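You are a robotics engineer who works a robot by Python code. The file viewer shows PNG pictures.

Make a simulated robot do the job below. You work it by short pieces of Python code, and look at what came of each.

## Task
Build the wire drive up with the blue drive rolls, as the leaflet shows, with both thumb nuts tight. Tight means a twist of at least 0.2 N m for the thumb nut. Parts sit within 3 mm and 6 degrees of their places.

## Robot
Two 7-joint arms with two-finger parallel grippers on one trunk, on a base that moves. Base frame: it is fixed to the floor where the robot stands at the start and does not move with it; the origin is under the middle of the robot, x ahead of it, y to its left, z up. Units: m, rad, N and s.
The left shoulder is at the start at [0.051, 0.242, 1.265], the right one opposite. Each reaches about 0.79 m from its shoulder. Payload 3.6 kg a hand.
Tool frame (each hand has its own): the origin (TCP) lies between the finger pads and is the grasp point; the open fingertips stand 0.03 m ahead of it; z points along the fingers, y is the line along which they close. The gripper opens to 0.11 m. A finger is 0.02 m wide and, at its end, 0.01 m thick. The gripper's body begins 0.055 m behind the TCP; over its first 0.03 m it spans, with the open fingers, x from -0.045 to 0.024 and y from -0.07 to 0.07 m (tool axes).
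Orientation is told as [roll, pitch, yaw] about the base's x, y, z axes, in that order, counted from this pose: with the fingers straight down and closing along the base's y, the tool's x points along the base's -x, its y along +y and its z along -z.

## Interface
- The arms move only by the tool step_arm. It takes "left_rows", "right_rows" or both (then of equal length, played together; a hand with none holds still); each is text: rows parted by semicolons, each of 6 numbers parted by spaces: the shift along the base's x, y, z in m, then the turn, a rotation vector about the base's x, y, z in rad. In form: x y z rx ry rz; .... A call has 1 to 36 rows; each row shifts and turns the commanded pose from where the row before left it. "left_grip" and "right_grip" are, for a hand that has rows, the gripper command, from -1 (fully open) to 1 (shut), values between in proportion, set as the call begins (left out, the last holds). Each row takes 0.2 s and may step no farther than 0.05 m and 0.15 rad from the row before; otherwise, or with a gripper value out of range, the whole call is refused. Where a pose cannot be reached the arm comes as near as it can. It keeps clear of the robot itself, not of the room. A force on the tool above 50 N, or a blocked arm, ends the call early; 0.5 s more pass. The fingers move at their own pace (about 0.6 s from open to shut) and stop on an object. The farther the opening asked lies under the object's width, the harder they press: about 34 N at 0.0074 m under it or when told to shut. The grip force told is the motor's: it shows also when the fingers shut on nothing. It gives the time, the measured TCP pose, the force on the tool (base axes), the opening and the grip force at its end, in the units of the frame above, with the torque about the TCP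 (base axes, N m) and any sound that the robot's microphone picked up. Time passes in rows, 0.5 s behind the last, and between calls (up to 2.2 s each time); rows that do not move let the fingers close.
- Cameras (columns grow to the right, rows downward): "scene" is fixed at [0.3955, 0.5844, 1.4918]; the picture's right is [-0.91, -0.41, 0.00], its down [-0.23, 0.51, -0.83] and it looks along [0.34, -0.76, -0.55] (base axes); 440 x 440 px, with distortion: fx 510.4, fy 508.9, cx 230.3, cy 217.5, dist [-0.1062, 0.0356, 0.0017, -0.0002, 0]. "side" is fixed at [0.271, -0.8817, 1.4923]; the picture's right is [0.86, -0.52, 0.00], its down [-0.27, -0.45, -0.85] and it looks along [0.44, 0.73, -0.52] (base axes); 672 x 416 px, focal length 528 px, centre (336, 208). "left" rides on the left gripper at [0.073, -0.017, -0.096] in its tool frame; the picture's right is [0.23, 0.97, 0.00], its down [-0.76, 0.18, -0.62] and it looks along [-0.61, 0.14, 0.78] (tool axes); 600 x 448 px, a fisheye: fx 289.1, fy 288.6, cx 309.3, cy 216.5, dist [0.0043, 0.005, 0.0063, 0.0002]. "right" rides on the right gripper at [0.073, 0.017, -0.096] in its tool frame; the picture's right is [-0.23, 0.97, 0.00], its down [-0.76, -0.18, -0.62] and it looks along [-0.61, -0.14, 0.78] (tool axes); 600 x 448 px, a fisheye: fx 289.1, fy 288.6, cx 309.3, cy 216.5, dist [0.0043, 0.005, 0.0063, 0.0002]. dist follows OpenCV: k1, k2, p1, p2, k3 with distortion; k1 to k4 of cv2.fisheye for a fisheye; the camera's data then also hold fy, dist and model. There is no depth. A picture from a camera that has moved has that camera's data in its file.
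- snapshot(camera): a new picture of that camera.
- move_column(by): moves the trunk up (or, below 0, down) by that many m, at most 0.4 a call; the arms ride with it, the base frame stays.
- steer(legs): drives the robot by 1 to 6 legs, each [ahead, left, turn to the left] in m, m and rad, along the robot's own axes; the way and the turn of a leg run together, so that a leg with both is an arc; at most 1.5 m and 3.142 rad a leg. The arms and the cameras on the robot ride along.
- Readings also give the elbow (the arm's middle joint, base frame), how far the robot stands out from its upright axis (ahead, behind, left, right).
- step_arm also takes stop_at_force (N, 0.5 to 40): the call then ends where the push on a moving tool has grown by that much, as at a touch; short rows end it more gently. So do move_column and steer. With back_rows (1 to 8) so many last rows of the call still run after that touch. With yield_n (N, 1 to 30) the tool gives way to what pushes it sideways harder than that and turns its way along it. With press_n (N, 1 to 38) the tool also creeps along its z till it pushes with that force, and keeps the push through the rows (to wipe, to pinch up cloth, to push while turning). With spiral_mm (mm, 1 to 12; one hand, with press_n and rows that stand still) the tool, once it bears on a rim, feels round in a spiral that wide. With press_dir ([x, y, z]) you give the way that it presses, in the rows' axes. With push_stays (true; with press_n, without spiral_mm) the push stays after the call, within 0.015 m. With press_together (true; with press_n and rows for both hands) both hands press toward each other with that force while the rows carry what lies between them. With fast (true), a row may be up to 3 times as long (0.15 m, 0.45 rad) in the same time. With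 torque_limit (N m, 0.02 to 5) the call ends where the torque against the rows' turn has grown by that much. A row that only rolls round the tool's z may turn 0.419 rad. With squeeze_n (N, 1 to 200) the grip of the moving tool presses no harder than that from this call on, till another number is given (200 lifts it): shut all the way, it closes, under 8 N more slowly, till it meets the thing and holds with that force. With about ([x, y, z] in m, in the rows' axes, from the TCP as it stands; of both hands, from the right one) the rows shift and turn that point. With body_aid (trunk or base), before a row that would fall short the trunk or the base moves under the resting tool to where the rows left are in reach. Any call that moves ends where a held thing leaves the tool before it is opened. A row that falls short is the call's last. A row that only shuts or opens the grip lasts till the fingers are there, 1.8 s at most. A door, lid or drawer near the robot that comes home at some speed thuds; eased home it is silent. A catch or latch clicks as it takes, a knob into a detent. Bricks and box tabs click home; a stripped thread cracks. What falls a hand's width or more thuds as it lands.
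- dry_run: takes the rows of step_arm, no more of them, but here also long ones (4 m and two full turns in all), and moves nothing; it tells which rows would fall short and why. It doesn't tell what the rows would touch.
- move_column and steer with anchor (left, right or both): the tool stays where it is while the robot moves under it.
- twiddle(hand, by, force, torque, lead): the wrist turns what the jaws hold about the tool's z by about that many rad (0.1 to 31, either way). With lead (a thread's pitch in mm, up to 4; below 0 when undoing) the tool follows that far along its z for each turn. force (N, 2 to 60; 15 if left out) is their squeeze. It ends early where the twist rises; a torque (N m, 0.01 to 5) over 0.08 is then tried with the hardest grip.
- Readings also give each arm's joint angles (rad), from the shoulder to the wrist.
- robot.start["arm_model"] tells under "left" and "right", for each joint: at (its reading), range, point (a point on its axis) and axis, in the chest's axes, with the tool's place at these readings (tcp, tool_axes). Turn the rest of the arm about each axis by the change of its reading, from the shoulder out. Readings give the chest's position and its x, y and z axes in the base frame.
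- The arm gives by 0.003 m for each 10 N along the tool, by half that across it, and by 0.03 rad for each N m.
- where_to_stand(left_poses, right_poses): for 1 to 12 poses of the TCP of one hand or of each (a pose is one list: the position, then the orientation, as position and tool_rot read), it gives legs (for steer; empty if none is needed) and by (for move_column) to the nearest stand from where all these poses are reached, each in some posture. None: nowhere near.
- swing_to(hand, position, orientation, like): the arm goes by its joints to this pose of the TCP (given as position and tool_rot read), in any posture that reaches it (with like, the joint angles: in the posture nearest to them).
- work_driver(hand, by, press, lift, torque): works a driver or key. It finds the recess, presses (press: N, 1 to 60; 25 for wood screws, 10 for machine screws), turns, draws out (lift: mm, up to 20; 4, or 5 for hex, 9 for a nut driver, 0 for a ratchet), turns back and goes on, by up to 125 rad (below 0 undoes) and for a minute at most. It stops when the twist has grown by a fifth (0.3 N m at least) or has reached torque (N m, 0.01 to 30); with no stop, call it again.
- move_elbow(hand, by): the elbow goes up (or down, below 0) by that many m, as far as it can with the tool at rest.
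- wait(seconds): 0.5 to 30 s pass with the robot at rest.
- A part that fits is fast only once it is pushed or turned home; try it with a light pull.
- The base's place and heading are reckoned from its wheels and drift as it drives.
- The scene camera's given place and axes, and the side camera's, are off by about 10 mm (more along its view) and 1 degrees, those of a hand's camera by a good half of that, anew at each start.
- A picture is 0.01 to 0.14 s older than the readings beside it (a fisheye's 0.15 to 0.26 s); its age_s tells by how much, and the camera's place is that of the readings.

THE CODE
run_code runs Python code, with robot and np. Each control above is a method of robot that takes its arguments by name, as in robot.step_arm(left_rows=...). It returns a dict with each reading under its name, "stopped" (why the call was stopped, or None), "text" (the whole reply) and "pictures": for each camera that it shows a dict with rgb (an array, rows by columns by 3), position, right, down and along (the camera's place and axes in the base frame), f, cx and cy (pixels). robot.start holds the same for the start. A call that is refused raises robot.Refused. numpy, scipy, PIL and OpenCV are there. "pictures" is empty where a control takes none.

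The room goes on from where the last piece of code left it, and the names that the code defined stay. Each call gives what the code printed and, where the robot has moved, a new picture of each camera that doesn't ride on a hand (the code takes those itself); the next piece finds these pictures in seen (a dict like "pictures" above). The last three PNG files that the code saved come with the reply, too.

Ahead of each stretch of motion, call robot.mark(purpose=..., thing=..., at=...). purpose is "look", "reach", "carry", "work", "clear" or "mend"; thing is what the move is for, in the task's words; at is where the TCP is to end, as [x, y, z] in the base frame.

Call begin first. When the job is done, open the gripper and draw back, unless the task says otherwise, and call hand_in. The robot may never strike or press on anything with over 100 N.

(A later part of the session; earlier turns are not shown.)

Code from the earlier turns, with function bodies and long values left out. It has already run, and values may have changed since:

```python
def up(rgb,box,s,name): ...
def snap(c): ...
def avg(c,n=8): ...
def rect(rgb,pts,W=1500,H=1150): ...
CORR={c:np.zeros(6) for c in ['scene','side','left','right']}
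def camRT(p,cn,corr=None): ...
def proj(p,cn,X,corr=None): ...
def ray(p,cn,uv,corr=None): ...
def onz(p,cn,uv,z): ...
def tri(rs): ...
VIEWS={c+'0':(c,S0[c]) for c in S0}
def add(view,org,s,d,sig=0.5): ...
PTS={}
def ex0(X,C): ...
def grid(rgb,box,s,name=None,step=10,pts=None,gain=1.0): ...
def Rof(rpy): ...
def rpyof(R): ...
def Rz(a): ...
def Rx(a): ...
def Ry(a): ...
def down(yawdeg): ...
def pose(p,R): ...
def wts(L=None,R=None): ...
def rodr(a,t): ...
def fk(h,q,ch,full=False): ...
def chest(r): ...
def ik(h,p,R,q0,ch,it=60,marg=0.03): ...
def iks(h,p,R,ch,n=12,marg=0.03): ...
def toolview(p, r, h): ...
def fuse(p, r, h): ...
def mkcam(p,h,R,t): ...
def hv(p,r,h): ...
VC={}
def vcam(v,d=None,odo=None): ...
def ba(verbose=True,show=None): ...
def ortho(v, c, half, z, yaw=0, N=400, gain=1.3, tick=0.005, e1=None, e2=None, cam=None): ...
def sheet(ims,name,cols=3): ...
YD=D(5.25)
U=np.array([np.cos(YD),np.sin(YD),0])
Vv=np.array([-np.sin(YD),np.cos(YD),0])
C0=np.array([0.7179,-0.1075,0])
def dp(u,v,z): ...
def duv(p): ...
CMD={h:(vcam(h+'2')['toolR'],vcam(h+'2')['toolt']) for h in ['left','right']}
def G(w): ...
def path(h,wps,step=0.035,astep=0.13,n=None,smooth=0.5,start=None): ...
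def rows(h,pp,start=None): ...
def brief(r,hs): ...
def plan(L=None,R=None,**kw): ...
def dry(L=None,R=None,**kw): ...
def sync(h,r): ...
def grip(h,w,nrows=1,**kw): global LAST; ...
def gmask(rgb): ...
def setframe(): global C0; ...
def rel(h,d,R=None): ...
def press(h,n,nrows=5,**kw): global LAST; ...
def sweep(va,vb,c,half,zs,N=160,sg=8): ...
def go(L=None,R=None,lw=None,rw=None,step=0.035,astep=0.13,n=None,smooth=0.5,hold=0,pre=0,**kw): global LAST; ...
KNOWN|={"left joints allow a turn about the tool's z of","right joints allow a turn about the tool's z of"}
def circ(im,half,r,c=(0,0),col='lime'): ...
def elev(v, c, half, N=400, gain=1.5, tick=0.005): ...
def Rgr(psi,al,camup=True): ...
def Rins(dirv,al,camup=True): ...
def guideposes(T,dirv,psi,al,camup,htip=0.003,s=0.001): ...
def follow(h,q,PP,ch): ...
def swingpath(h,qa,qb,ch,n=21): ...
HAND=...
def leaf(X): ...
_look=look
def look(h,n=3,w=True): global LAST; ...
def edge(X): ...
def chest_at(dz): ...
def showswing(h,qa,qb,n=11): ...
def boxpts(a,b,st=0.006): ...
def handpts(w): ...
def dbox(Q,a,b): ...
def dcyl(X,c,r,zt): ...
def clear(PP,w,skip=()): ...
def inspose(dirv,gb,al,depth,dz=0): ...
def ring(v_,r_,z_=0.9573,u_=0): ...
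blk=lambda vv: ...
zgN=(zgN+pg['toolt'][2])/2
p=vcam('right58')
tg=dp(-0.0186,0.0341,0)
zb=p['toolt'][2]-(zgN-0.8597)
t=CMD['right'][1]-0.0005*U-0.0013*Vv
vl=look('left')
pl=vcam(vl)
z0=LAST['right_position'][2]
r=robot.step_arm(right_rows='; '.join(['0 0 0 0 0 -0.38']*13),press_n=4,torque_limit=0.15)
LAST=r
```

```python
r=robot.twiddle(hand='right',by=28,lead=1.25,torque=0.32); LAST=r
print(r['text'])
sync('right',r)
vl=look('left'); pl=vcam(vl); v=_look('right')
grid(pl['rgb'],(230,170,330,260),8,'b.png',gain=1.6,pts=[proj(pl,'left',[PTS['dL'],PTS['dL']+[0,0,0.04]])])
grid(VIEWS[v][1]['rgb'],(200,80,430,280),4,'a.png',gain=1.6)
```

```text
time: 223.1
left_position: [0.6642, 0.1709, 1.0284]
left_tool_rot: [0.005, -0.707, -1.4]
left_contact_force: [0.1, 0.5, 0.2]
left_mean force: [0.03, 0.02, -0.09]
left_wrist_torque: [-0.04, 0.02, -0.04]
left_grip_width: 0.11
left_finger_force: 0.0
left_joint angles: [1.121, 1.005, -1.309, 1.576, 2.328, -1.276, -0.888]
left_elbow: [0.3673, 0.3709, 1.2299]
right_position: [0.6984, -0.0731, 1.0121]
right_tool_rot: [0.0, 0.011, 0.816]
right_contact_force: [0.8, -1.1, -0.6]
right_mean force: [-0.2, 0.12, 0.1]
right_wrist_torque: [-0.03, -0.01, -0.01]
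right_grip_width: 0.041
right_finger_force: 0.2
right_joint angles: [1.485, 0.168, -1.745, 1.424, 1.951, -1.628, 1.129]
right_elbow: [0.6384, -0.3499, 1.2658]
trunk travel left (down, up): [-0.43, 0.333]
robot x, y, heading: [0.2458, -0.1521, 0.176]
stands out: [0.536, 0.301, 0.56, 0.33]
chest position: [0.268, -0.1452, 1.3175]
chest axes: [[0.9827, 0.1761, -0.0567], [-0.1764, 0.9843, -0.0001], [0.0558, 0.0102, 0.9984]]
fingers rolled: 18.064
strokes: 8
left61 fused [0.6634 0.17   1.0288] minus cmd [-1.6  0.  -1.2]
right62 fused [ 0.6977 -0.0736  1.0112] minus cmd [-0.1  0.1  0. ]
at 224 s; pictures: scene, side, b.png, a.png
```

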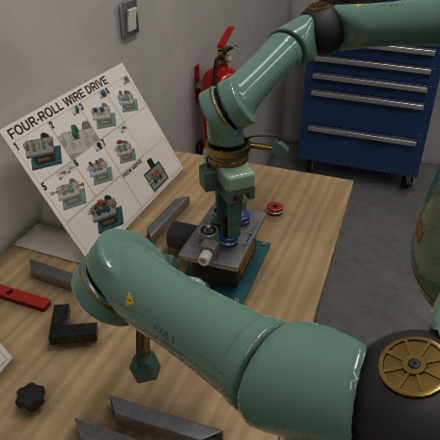

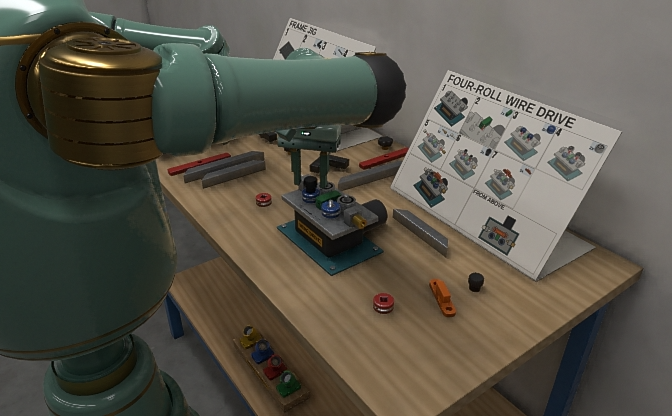

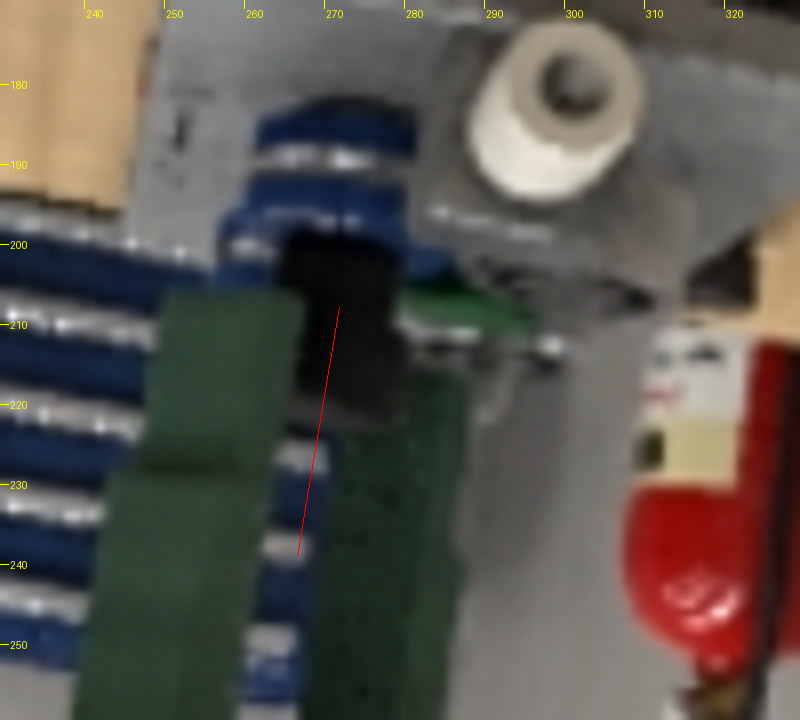

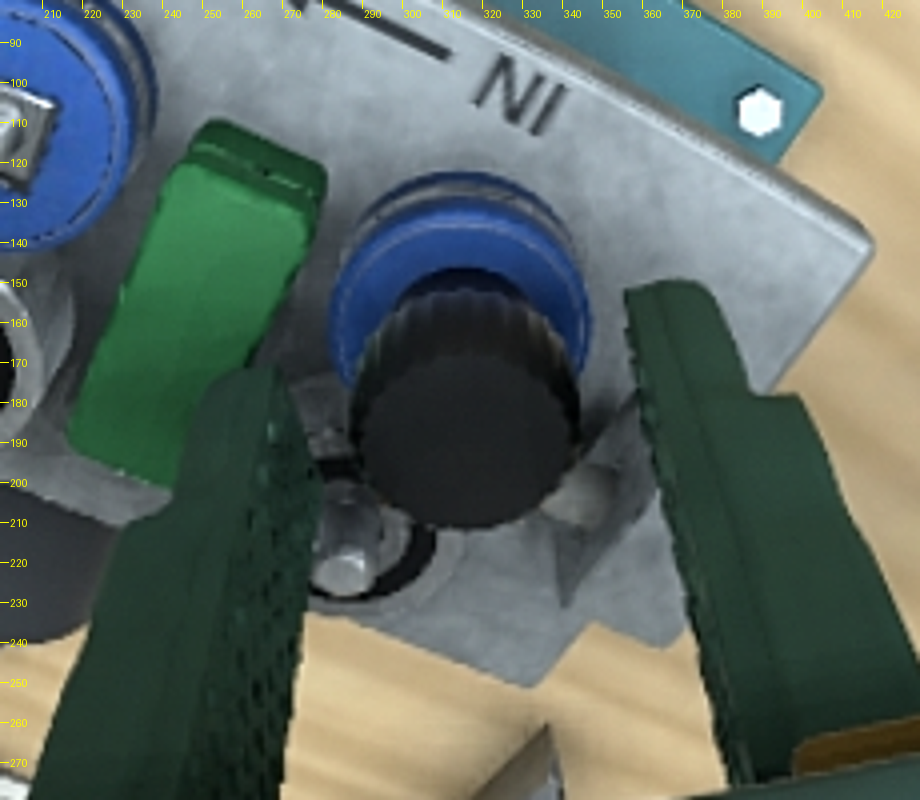

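```python
print({k:v for k,v in r.items() if k not in KNOWN or k=='stopped'})
p=vcam(v); tg=dp(-0.0186,0.0341,0)
sheet([circ(ortho(v,tg,.02,0.9663,YD,N=600,gain=2,tick=.002),.02,.0105),circ(circ(ortho(v,tg,.02,0.9663+0.0265,YD,N=600,gain=2.5,tick=.002),.02,.0135),.02,.0125),circ(ortho(v,tg,.025,0.9663,YD,N=600,gain=1.5),.025,.018),elev(vl,(tg[0],tg[1],0.975),.03,N=600,gain=2)],'a.png',2)
```

```text
{'stopped': None, 'left_mean force': [0.03, 0.02, -0.09], 'right_mean force': [-0.2, 0.12, 0.1], 'fingers rolled': 18.064, 'strokes': 8}
at 224 s; pictures: a.png
```

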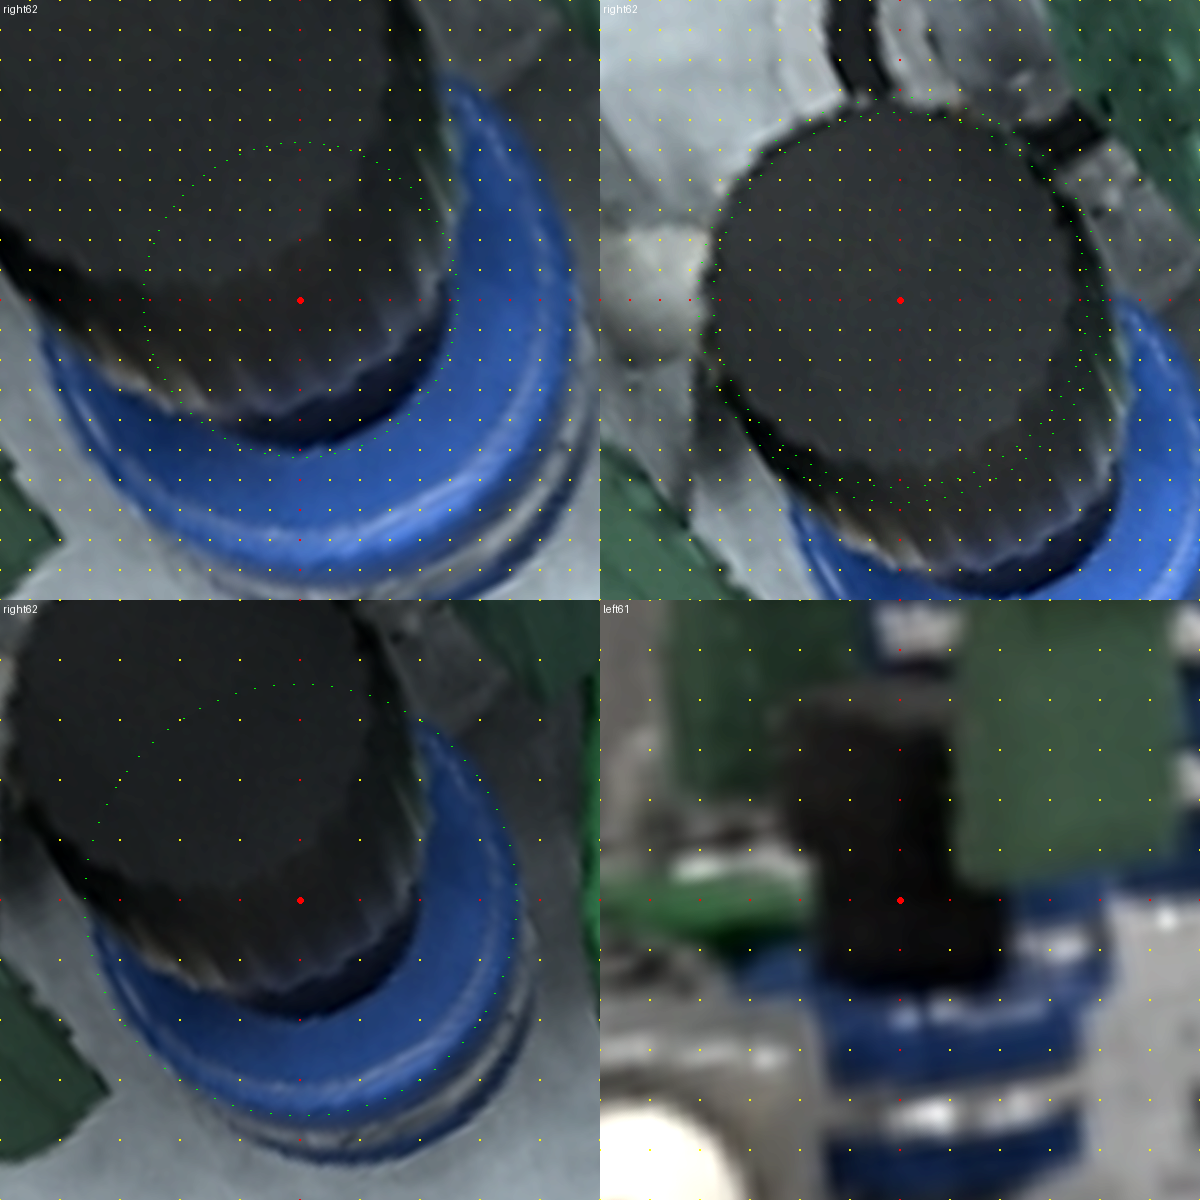

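```python
r=robot.twiddle(hand='right',by=20,lead=1.0,torque=0.32); LAST=r
print(r['text'].split('\n')[-4:]); sync('right',r); brief(r,['right'])
vl=look('left'); v=_look('right')
sheet([circ(ortho(v,tg,.02,0.9663,YD,N=600,gain=2,tick=.002),.02,.0105),circ(circ(ortho(v,tg,.02,0.9663+0.0265,YD,N=600,gain=2.5,tick=.002),.02,.0135),.02,.0125),circ(ortho(v,tg,.025,0.9663,YD,N=600,gain=1.5),.025,.018),elev(vl,(tg[0],tg[1],0.975),.03,N=600,gain=2)],'a.png',2)
```

```text
['chest axes: [[0.9827, 0.1761, -0.0567], [-0.1764, 0.9843, -0.0001], [0.0558, 0.0102, 0.9984]]', 'fingers rolled: 7.505', 'strokes: 5', 'stopped: the twist at the wrist rose to the torque asked for']
right pos [ 0.6965 -0.0744  1.0112] rot [ -0.2   0.2 -23.3] err mm [-0.7  0.2  0.4] mrad [-1. -0. -1.] F [0.0, -0.1, 0.1] T [0.03, 0.03, 0.0] w 0.0407 ff 0.1 
   q [1.571, 0.148, -1.869, 1.426, 1.998, -1.499, 2.304] elbow [0.6415, -0.3395, 1.2875]
t 262.1 stopped the twist at the wrist rose to the torque asked for {'left_mean force': [-0.04, -0.05, 0.2], 'right_mean force': [-0.27, -0.22, 0.19], 'fingers rolled': 7.505, 'strokes': 5}
left63 fused [0.6634 0.17   1.0288] minus cmd [-1.6  0.  -1.2]
right64 fused [ 0.6972 -0.0745  1.0108] minus cmd [0.  0.1 0. ]
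at 263 s; pictures: scene, side, a.png
```

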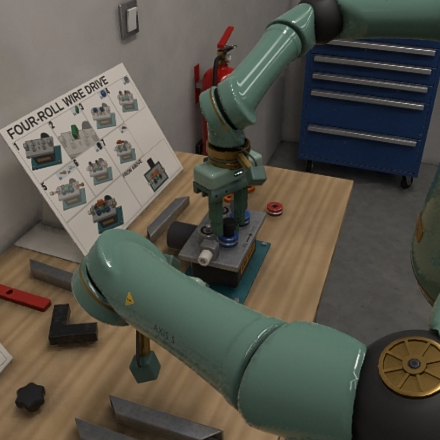

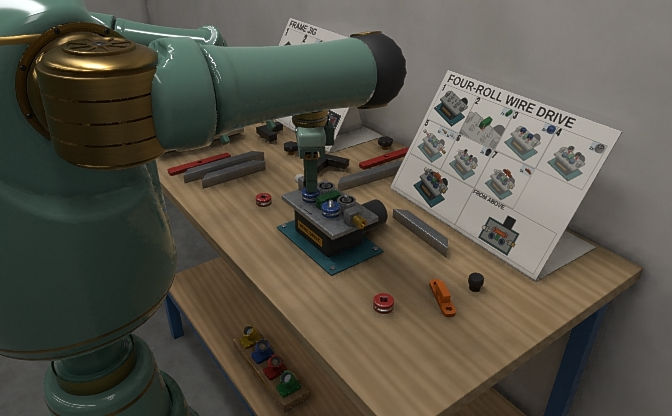

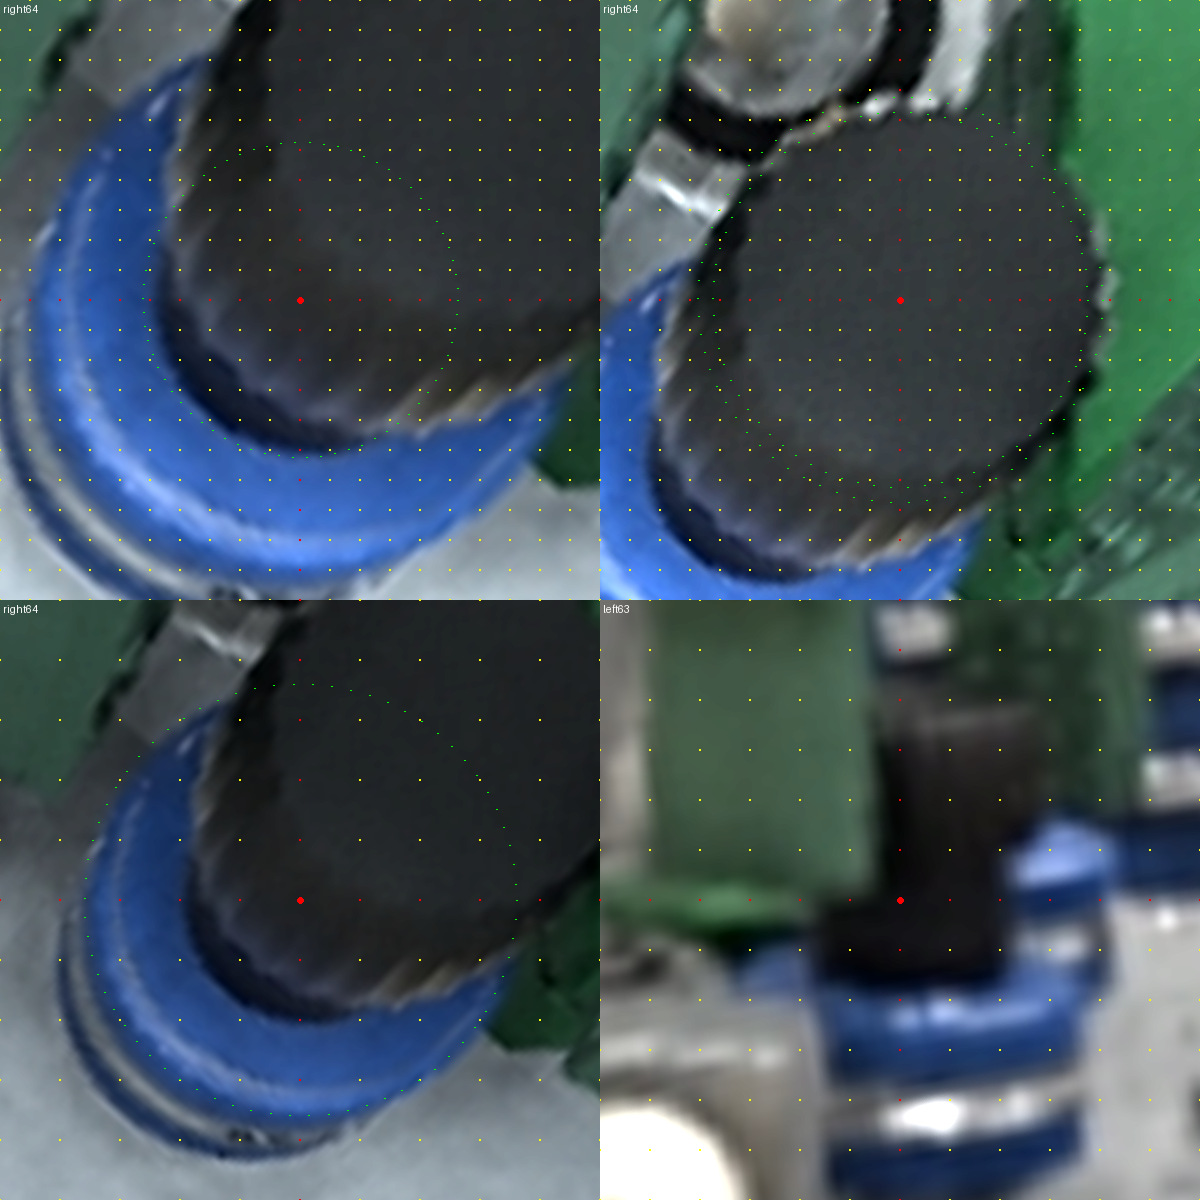

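```python
NA=PTS['nutA']+[0.0005,0.0005,0]
W=[(CMD['right'][1]+[0,0,0.04],down(-15)),((0.80,-0.27,1.045),down(55)),((NA[0],NA[1],0.98),down(100)),((NA[0],NA[1],0.932),None)]
dry(R=W+[((NA[0],NA[1],0.904),None)],step=0.04,astep=0.145)
PP=path('right',W+[((NA[0],NA[1],0.904),None)],step=0.015,astep=0.06,smooth=0.8); print(min(leaf(t+HAND@R.T).min() for R,t in PP)); print(np.array([duv(t) for R,t in PP[:10]]).round(3))
robot.mark(purpose='reach',thing='thumb nut 2',at=[float(NA[0]),float(NA[1]),0.904])
r=go(R=W,step=0.04,astep=0.145,smooth=0.3)
vN=look('right'); p=vcam(vN)
NT=0.8865
sheet([circ(circ(ortho(vN,NA,.02,NT,0,N=600,gain=2,tick=0.002),.02,.0125),.02,.0135),circ(ortho(vN,NA,.02,0.8597,0,N=600,gain=2,tick=0.002),.02,.0105)],'a.png',2)
print(NA,p['toolt'],CMD['right'][1])
s=avg('side',4); grid(s['rgb'],(280,160,380,245),10,'b.png',gain=1.6)
```

```text
18 rows: every row is in reach
0.04112492962582333
[[-0.019  0.034  1.02 ]
 [-0.019  0.034  1.034]
 [-0.018  0.031  1.045]
 [-0.015  0.025  1.05 ]
 [-0.011  0.015  1.05 ]
 [-0.007  0.006  1.05 ]
 [-0.003 -0.004  1.05 ]
 [ 0.001 -0.014  1.049]
 [ 0.005 -0.024  1.049]
 [ 0.009 -0.034  1.049]]
right pos [ 0.872  -0.3744  0.9317] rot [  0.1   0.1 100. ] err mm [-0.1 -1.2 -0.3] mrad [-2.  1. -0.] F [0.1, 0.3, -0.5] T [-0.01, -0.01, -0.04] w 0.0407 ff 0.0 
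   q [1.211, 0.536, -1.396, 0.801, 1.794, -1.541, -0.852] elbow [0.6108, -0.4671, 1.205]
t 266.9 stopped None {}
right65 fused [ 0.8721 -0.3743  0.9314] minus cmd [-0.  -1.1 -0.6]
[ 0.87213664 -0.37318509  0.88418959] [ 0.87213637 -0.374276    0.9313768 ] [ 0.87213664 -0.37318509  0.932     ]
at 267 s; pictures: scene, side, a.png, b.png
```

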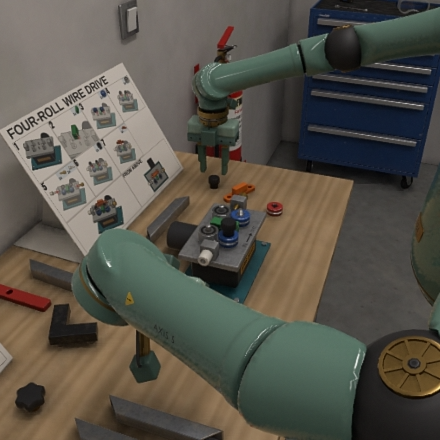

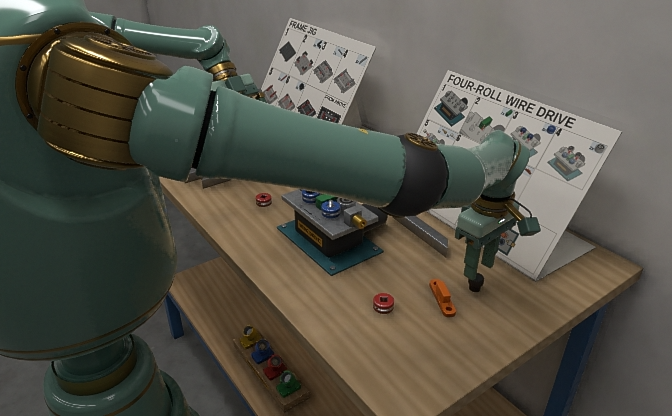

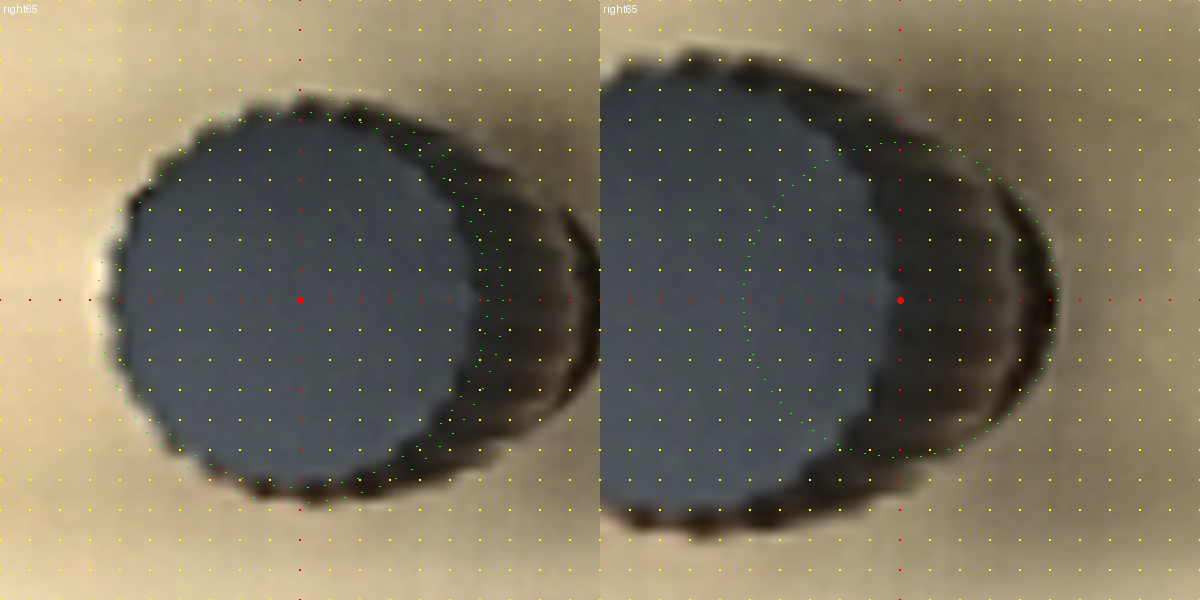

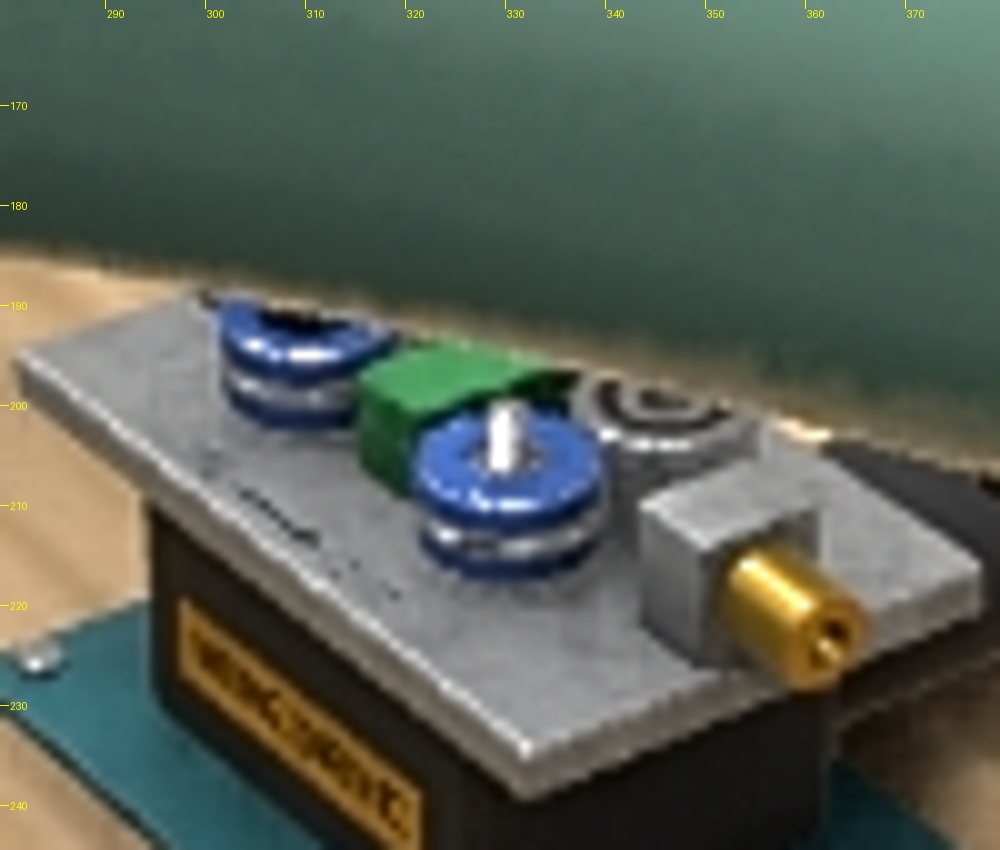

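```python
t=CMD['right'][1]+[0,0.0012,0]
r=go(R=[((t[0],t[1],0.9045),None)],step=0.015)
r=grip('right',0.018); zgN=r['right_position'][2]
vg=_look('right'); zgN=(zgN+VIEWS[vg][1]['toolt'][2])/2
t=dp(-0.0186,-0.0341,0)
W=[((0.866,-0.367,0.97),down(110)),((0.79,-0.26,1.05),down(175)),((t[0],t[1],1.05),down(235)),((t[0],t[1],1.029),None)]
dry(R=W,step=0.04,astep=0.145)
PP=path('right',W,step=0.015,astep=0.06,smooth=0.8); print(min(leaf(t_+HAND@R.T).min() for R,t_ in PP))
if 0.024<r['right_grip_width']<0.028:
    robot.mark(purpose='carry',thing='thumb nut 2',at=[float(t[0]),float(t[1]),1.015])
    r=go(R=W,step=0.04,astep=0.145,smooth=0.4)
    v=look('right'); p=vcam(v); print(duv(p['toolt']))
    grid(p['rgb'],(130,0,500,290),4,'a.png',gain=1.4)
```

```text
right pos [ 0.8725 -0.3728  0.9048] rot [  0.1   0.  100. ] err mm [ 0.4 -0.8  0.3] mrad [-0.  1. -0.] F [0.2, 0.0, 0.4] T [-0.02, 0.0, -0.02] w 0.0407 ff 0.0 
   q [1.175, 0.471, -1.384, 0.675, 1.763, -1.477, -0.935] elbow [0.6084, -0.4496, 1.1924]
t 268.3 stopped None {}
right pos [ 0.8718 -0.3719  0.9031] rot [  0.1   0.1 100. ] err mm [-0.3  0.1 -1.4] mrad [-2.  1. -0.] F [-0.3, 0.1, -0.4] T [0.03, -0.02, 0.01] w 0.0257 ff 27.1 
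   q [1.175, 0.473, -1.386, 0.681, 1.763, -1.477, -0.93] elbow [0.6084, -0.4496, 1.1924]
t 269.0 stopped None {'left_mean force': [-0.13, 0.04, -0.23], 'right_mean force': [-0.19, -0.12, 0.23]}
right66 fused [ 0.8722 -0.3727  0.9032] minus cmd [ 0.1 -0.7 -1.3]
19 rows: every row is in reach
0.04616660798629028
right pos [ 0.7037 -0.1428  1.0299] rot [  -0.3    0.1 -124.9] err mm [ 0.2 -0.4  0.9] mrad [5. 3. 2.] F [0.1, 0.0, -0.1] T [0.0, 0.01, -0.01] w 0.0257 ff 27.1 
   q [1.258, 0.391, -1.395, 1.634, 1.887, -1.976, -2.07] elbow [0.6205, -0.4221, 1.2156]
t 273.3 stopped None {}
right67 fused [ 0.7035 -0.1424  1.0289] minus cmd [ 0.  -0.  -0.1]
[-0.01859037 -0.03412854  1.02890364]
at 274 s; pictures: scene, side, a.png
```

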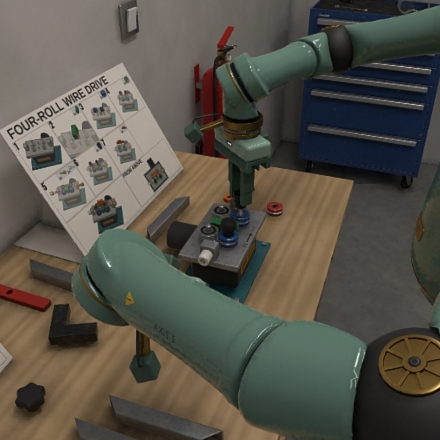

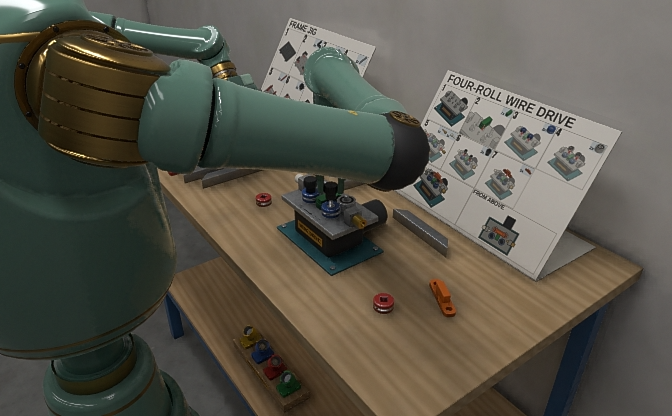

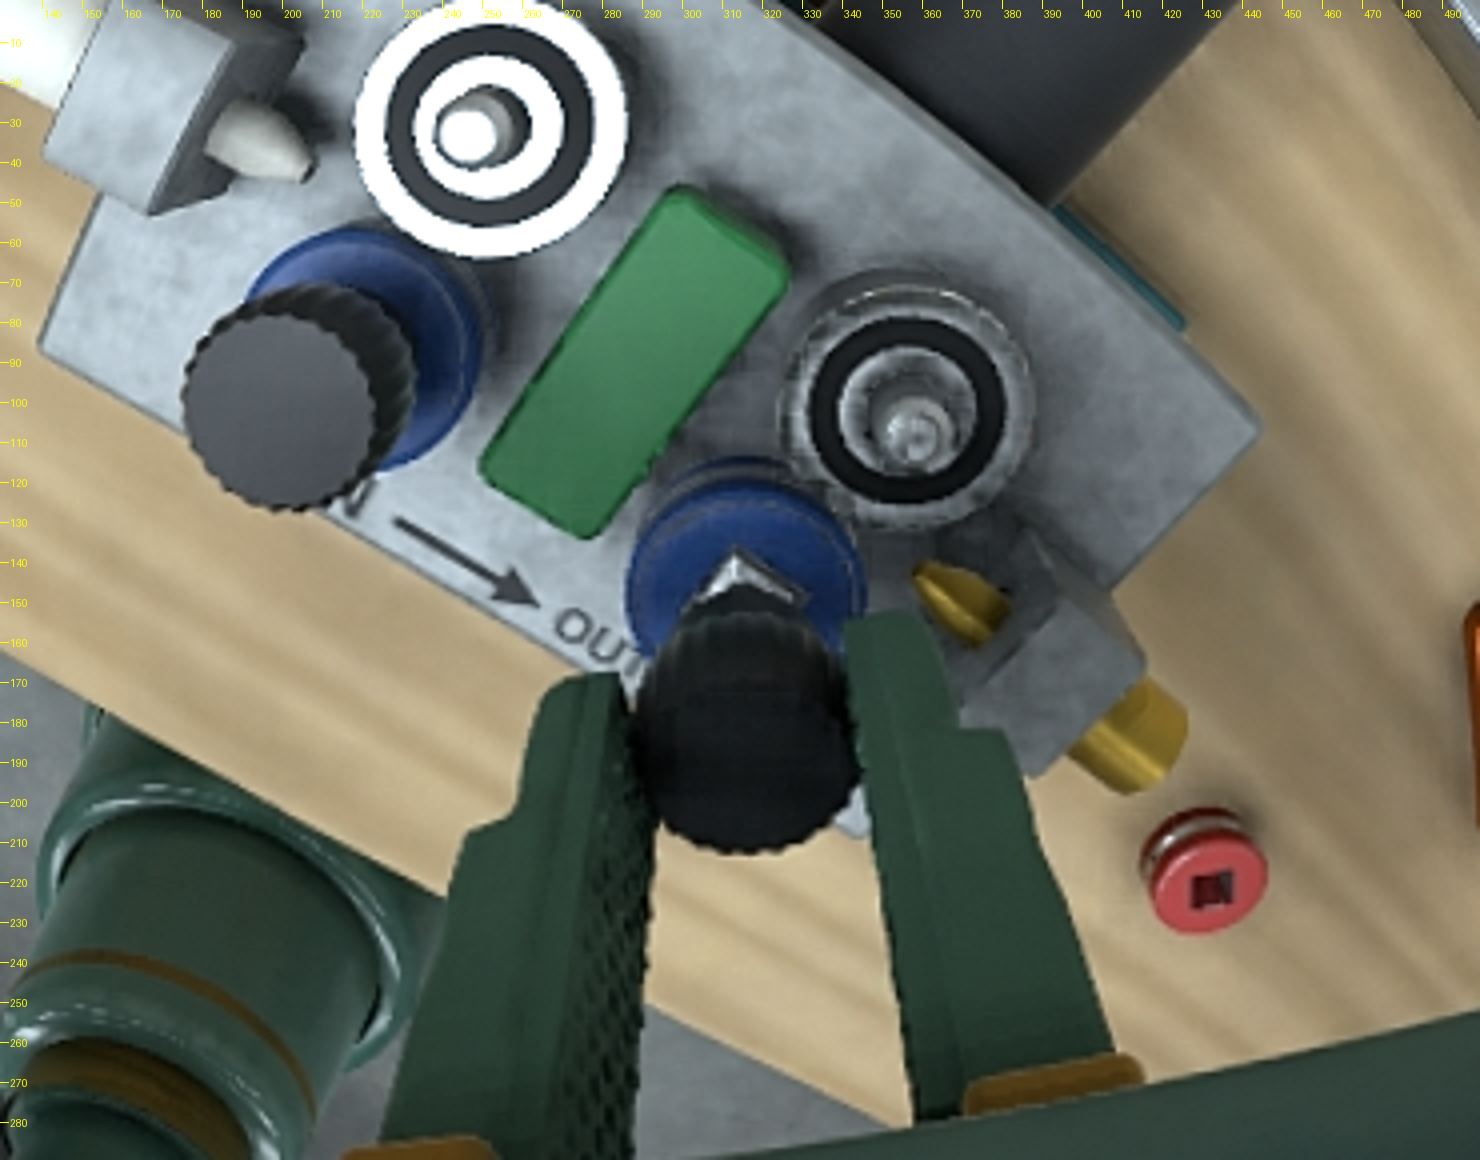

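```python
import inspect
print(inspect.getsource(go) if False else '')
try:
    add('right67',(130,0),4,{'bL':(466,136),'bR':(917,436),'pNL':(37,347),'pFR':(1264,428),'kL1':(41,155),'kL2':(149,215),'redR':(1213,889)})
    ba(verbose=False); setframe()
except Exception as e:
    print('err',e)
print(C0,YD)
v=vcam('right67'); print(duv(v['toolt']))
print(duv(CMD['right'][1]))
ims=[]
for z in [1.0289-(zgN-0.8597), 1.0289-(zgN-0.8597)+0.0265, 0.99]:
    ims.append(ortho('right67',dp(-0.0186,-0.0341,0),0.03,z,YD,420,1.0,0.005))
sheet(ims,'n2.png',3)
```

```text
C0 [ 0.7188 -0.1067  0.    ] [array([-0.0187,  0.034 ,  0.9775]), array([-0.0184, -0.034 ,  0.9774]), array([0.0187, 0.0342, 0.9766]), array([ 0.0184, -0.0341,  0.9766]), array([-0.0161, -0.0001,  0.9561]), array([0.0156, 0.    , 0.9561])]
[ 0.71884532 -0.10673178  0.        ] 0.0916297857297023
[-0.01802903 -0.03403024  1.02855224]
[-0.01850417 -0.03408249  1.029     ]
at 274 s; pictures: n2.png
```

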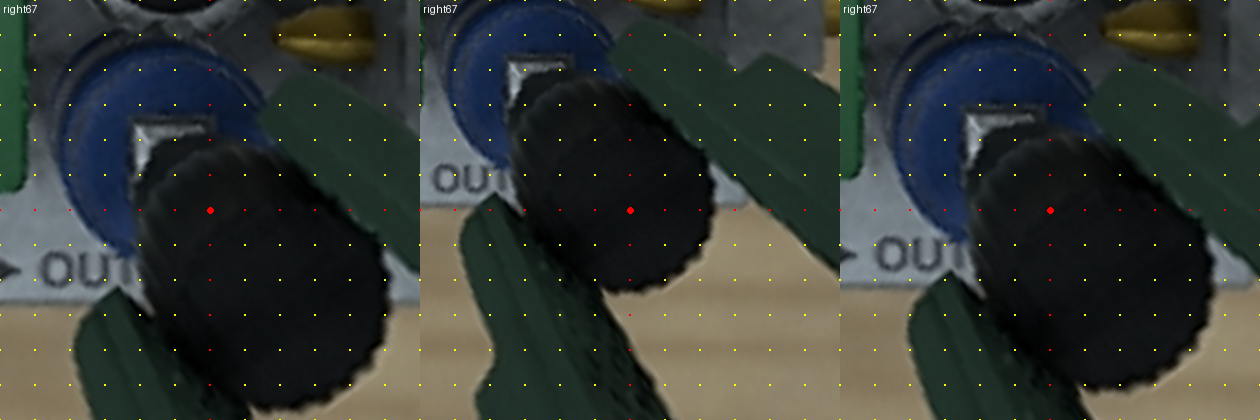

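```python
p=dp(-0.0190,-0.0343,1.025); x,y=p[0],p[1]
robot.mark(purpose='carry',thing='second thumb nut',at=[float(x),float(y),1.014])
r=go(R=[((x,y,1.025),None),((x,y,1.008),None)],step=0.003,smooth=0,stop_at_force=4)
print(r['text'])
```

```text
right pos [ 0.7039 -0.1436  1.0143] rot [  -0.1    0.1 -125.1] err mm [ 0.8 -1.   6.3] mrad [ 3.  0. -1.] F [0.9, 1.8, 1.3] T [-0.02, -0.03, 0.04] w 0.0257 ff 27.2 
   q [1.229, 0.386, -1.398, 1.62, 1.845, -1.955, -2.089] elbow [0.6173, -0.4225, 1.2056]
t 275.9 stopped stopped in row 8 (right hand): the force on the tool changed by as much as was asked; the commanded pose now lies on the row's line, as far along as the tool got {'stopped in row 8 (right hand)': "the force on the tool changed by as much as was asked; the commanded pose now lies on the row's line, as far along as the tool got"}
time: 275.9
left_position: [0.6641, 0.1709, 1.0283]
left_tool_rot: [0.004, -0.709, -1.4]
left_contact_force: [0.2, 0.2, 0.8]
left_wrist_torque: [0.01, 0.02, -0.01]
left_grip_width: 0.11
left_finger_force: 0.0
left_joint angles: [1.115, 1.004, -1.309, 1.573, 2.328, -1.274, -0.894]
left_elbow: [0.3697, 0.3707, 1.2321]
right_position: [0.7039, -0.1436, 1.0143]
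right_tool_rot: [-0.002, 0.002, -2.183]
right_contact_force: [0.9, 1.8, 1.3]
right_wrist_torque: [-0.02, -0.03, 0.04]
right_grip_width: 0.0257
right_finger_force: 27.2
right_joint angles: [1.229, 0.386, -1.398, 1.62, 1.845, -1.955, -2.089]
right_elbow: [0.6173, -0.4225, 1.2056]
right joints allow a turn about the tool's z of: [5.585, -0.873]
trunk travel left (down, up): [-0.432, 0.331]
robot x, y, heading: [0.2458, -0.1521, 0.176]
stands out: [0.54, 0.301, 0.56, 0.398]
chest position: [0.268, -0.1445, 1.3183]
chest axes: [[0.9828, 0.1762, -0.0558], [-0.1765, 0.9843, -0.0002], [0.0549, 0.01, 0.9984]]
stopped in row 8 (right hand): the force on the tool changed by as much as was asked; the commanded pose now lies on the row's line, as far along as the tool got
at 276 s; pictures: scene, side
```

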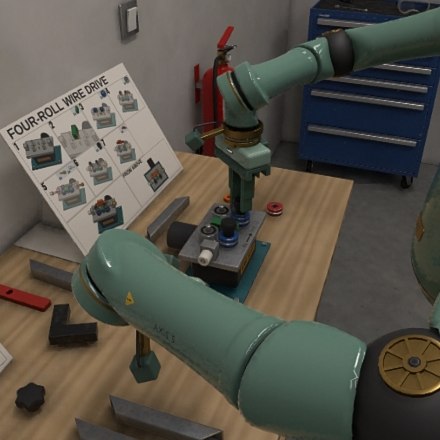

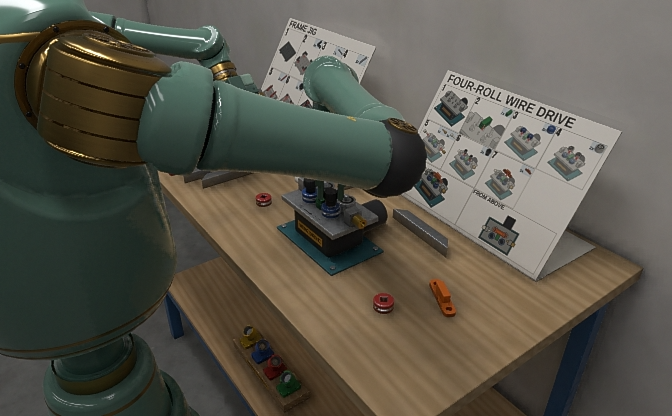

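```python
LAST=r; sync('right',r)
robot.mark(purpose='work',thing='second thumb nut',at=[float(x),float(y),1.013])
r=robot.step_arm(right_rows='; '.join(['0 0 0 0 0 -0.38']*13),press_n=4,torque_limit=0.15)
LAST=r; sync('right',r)
print(r['text'])
```

```text
time: 279.0
left_position: [0.6641, 0.171, 1.0284]
left_tool_rot: [0.004, -0.709, -1.4]
left_contact_force: [0.2, -0.2, -0.3]
left_wrist_torque: [0.01, -0.01, -0.01]
left_grip_width: 0.11
left_finger_force: 0.0
left_joint angles: [1.115, 1.004, -1.309, 1.573, 2.328, -1.274, -0.894]
left_elbow: [0.3697, 0.3707, 1.2321]
right_position: [0.7039, -0.1419, 1.0135]
right_tool_rot: [-0.002, 0.002, -0.843]
right_contact_force: [0.2, 0.3, 4.3]
right_wrist_torque: [-0.01, -0.03, -0.01]
right_grip_width: 0.0257
right_finger_force: 27.4
right_joint angles: [1.618, 0.349, -1.925, 1.613, 1.962, -1.44, 2.704]
right_elbow: [0.6418, -0.4036, 1.3052]
right joints allow a turn about the tool's z of: [0.698, -5.934]
trunk travel left (down, up): [-0.432, 0.331]
robot x, y, heading: [0.2458, -0.1521, 0.176]
stands out: [0.536, 0.301, 0.56, 0.393]
chest position: [0.2679, -0.1445, 1.3183]
chest axes: [[0.9828, 0.1761, -0.0557], [-0.1764, 0.9843, -0.0002], [0.0548, 0.0101, 0.9984]]
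at 279 s; pictures: scene, side
```

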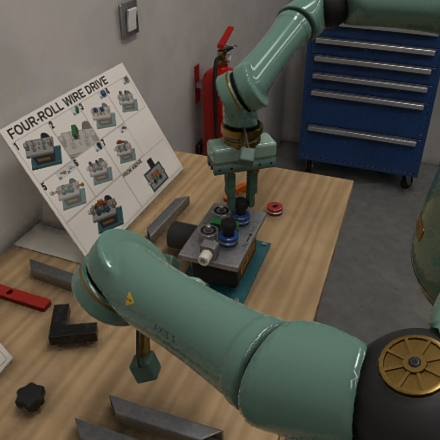

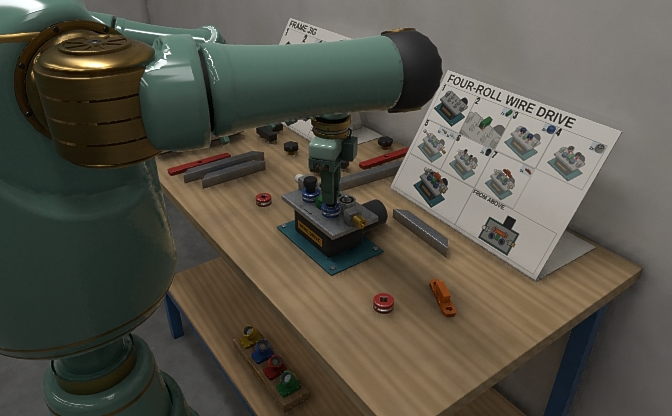

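```python
robot.mark(purpose='work',thing='second thumb nut',at=[0.7038,-0.1421,1.010])
r=robot.twiddle(hand='right',by=28,lead=1.0,torque=0.32)
LAST=r; sync('right',r)
print(r['text']); print(r['stopped'])
```

```text
time: 358.1
left_position: [0.6642, 0.1709, 1.0284]
left_tool_rot: [0.004, -0.709, -1.4]
left_contact_force: [-0.4, -0.5, -0.3]
left_mean force: [0.13, 0.08, -0.15]
left_wrist_torque: [0.01, -0.02, 0.01]
left_grip_width: 0.11
left_finger_force: 0.2
left_joint angles: [1.115, 1.004, -1.309, 1.573, 2.328, -1.274, -0.894]
left_elbow: [0.3697, 0.3707, 1.2321]
right_position: [0.704, -0.1423, 1.0091]
right_tool_rot: [0.004, -0.007, 2.4]
right_contact_force: [-0.1, -0.2, 0.6]
right_mean force: [0.1, -0.2, 0.12]
right_wrist_torque: [0.02, -0.03, 0.0]
right_grip_width: 0.0405
right_finger_force: 0.1
right_joint angles: [1.374, 0.391, -1.606, 1.604, 1.874, -1.742, -0.456]
right_elbow: [0.6312, -0.422, 1.24]
trunk travel left (down, up): [-0.432, 0.331]
robot x, y, heading: [0.2458, -0.1521, 0.176]
stands out: [0.536, 0.301, 0.559, 0.395]
chest position: [0.2681, -0.1446, 1.3183]
chest axes: [[0.9828, 0.1761, -0.0558], [-0.1764, 0.9843, -0.0001], [0.0549, 0.01, 0.9984]]
fingers rolled: 16.546
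strokes: 9
stopped: the twist at the wrist rose to the torque asked for
the twist at the wrist rose to the torque asked for
at 358 s; pictures: scene, side
```

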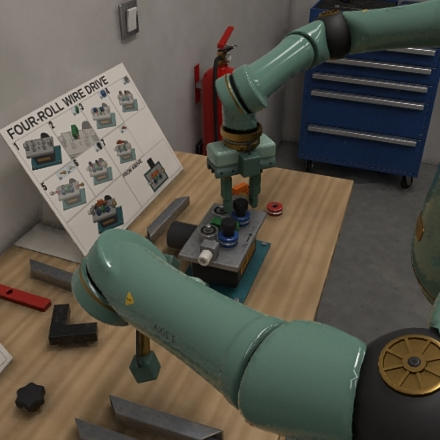

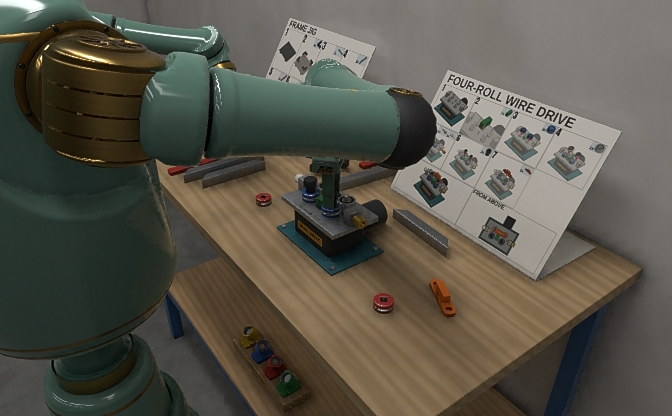

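```python
vl=_look('left'); vr=_look('right'); print(vl,vr)
from PIL import Image
L=avg('left',6); 
print(type(L))
```

```text
left68 fused [0.6635 0.17   1.0288] minus cmd [-1.5 -0.  -1.2]
right69 fused [ 0.7042 -0.1425  1.009 ] minus cmd [0. 0. 0.]
left68 right69
<class 'dict'>
at 358 s; pictures: none, as the robot has not moved
```

```python
print(L.keys())
Image.fromarray(np.clip(L['rgb'],0,255).astype(np.uint8)).resize((1200,896),Image.LANCZOS).save('l.png')
S=avg('side',8); Sc=avg('scene',8)
a=Image.fromarray(np.clip(S['rgb']*1.5,0,255).astype(np.uint8)).crop((285,160,385,240)).resize((800,640),Image.LANCZOS)
b=Image.fromarray(np.clip(Sc['rgb']*1.5,0,255).astype(np.uint8)).crop((185,185,275,275)).resize((640,640),Image.LANCZOS)
im=Image.new('RGB',(1440,640)); im.paste(a,(0,0)); im.paste(b,(800,0)); im.save('s.png')
Rr=avg('right',6)
Image.fromarray(np.clip(Rr['rgb']*1.3,0,255).astype(np.uint8)).resize((1200,896),Image.LANCZOS).save('r.png')
```

```text
dict_keys(['position', 'right', 'down', 'along', 'f', 'cx', 'cy', 'fy', 'dist', 'model', 'age_s', 'rgb'])
at 358 s; pictures: l.png, s.png, r.png
```

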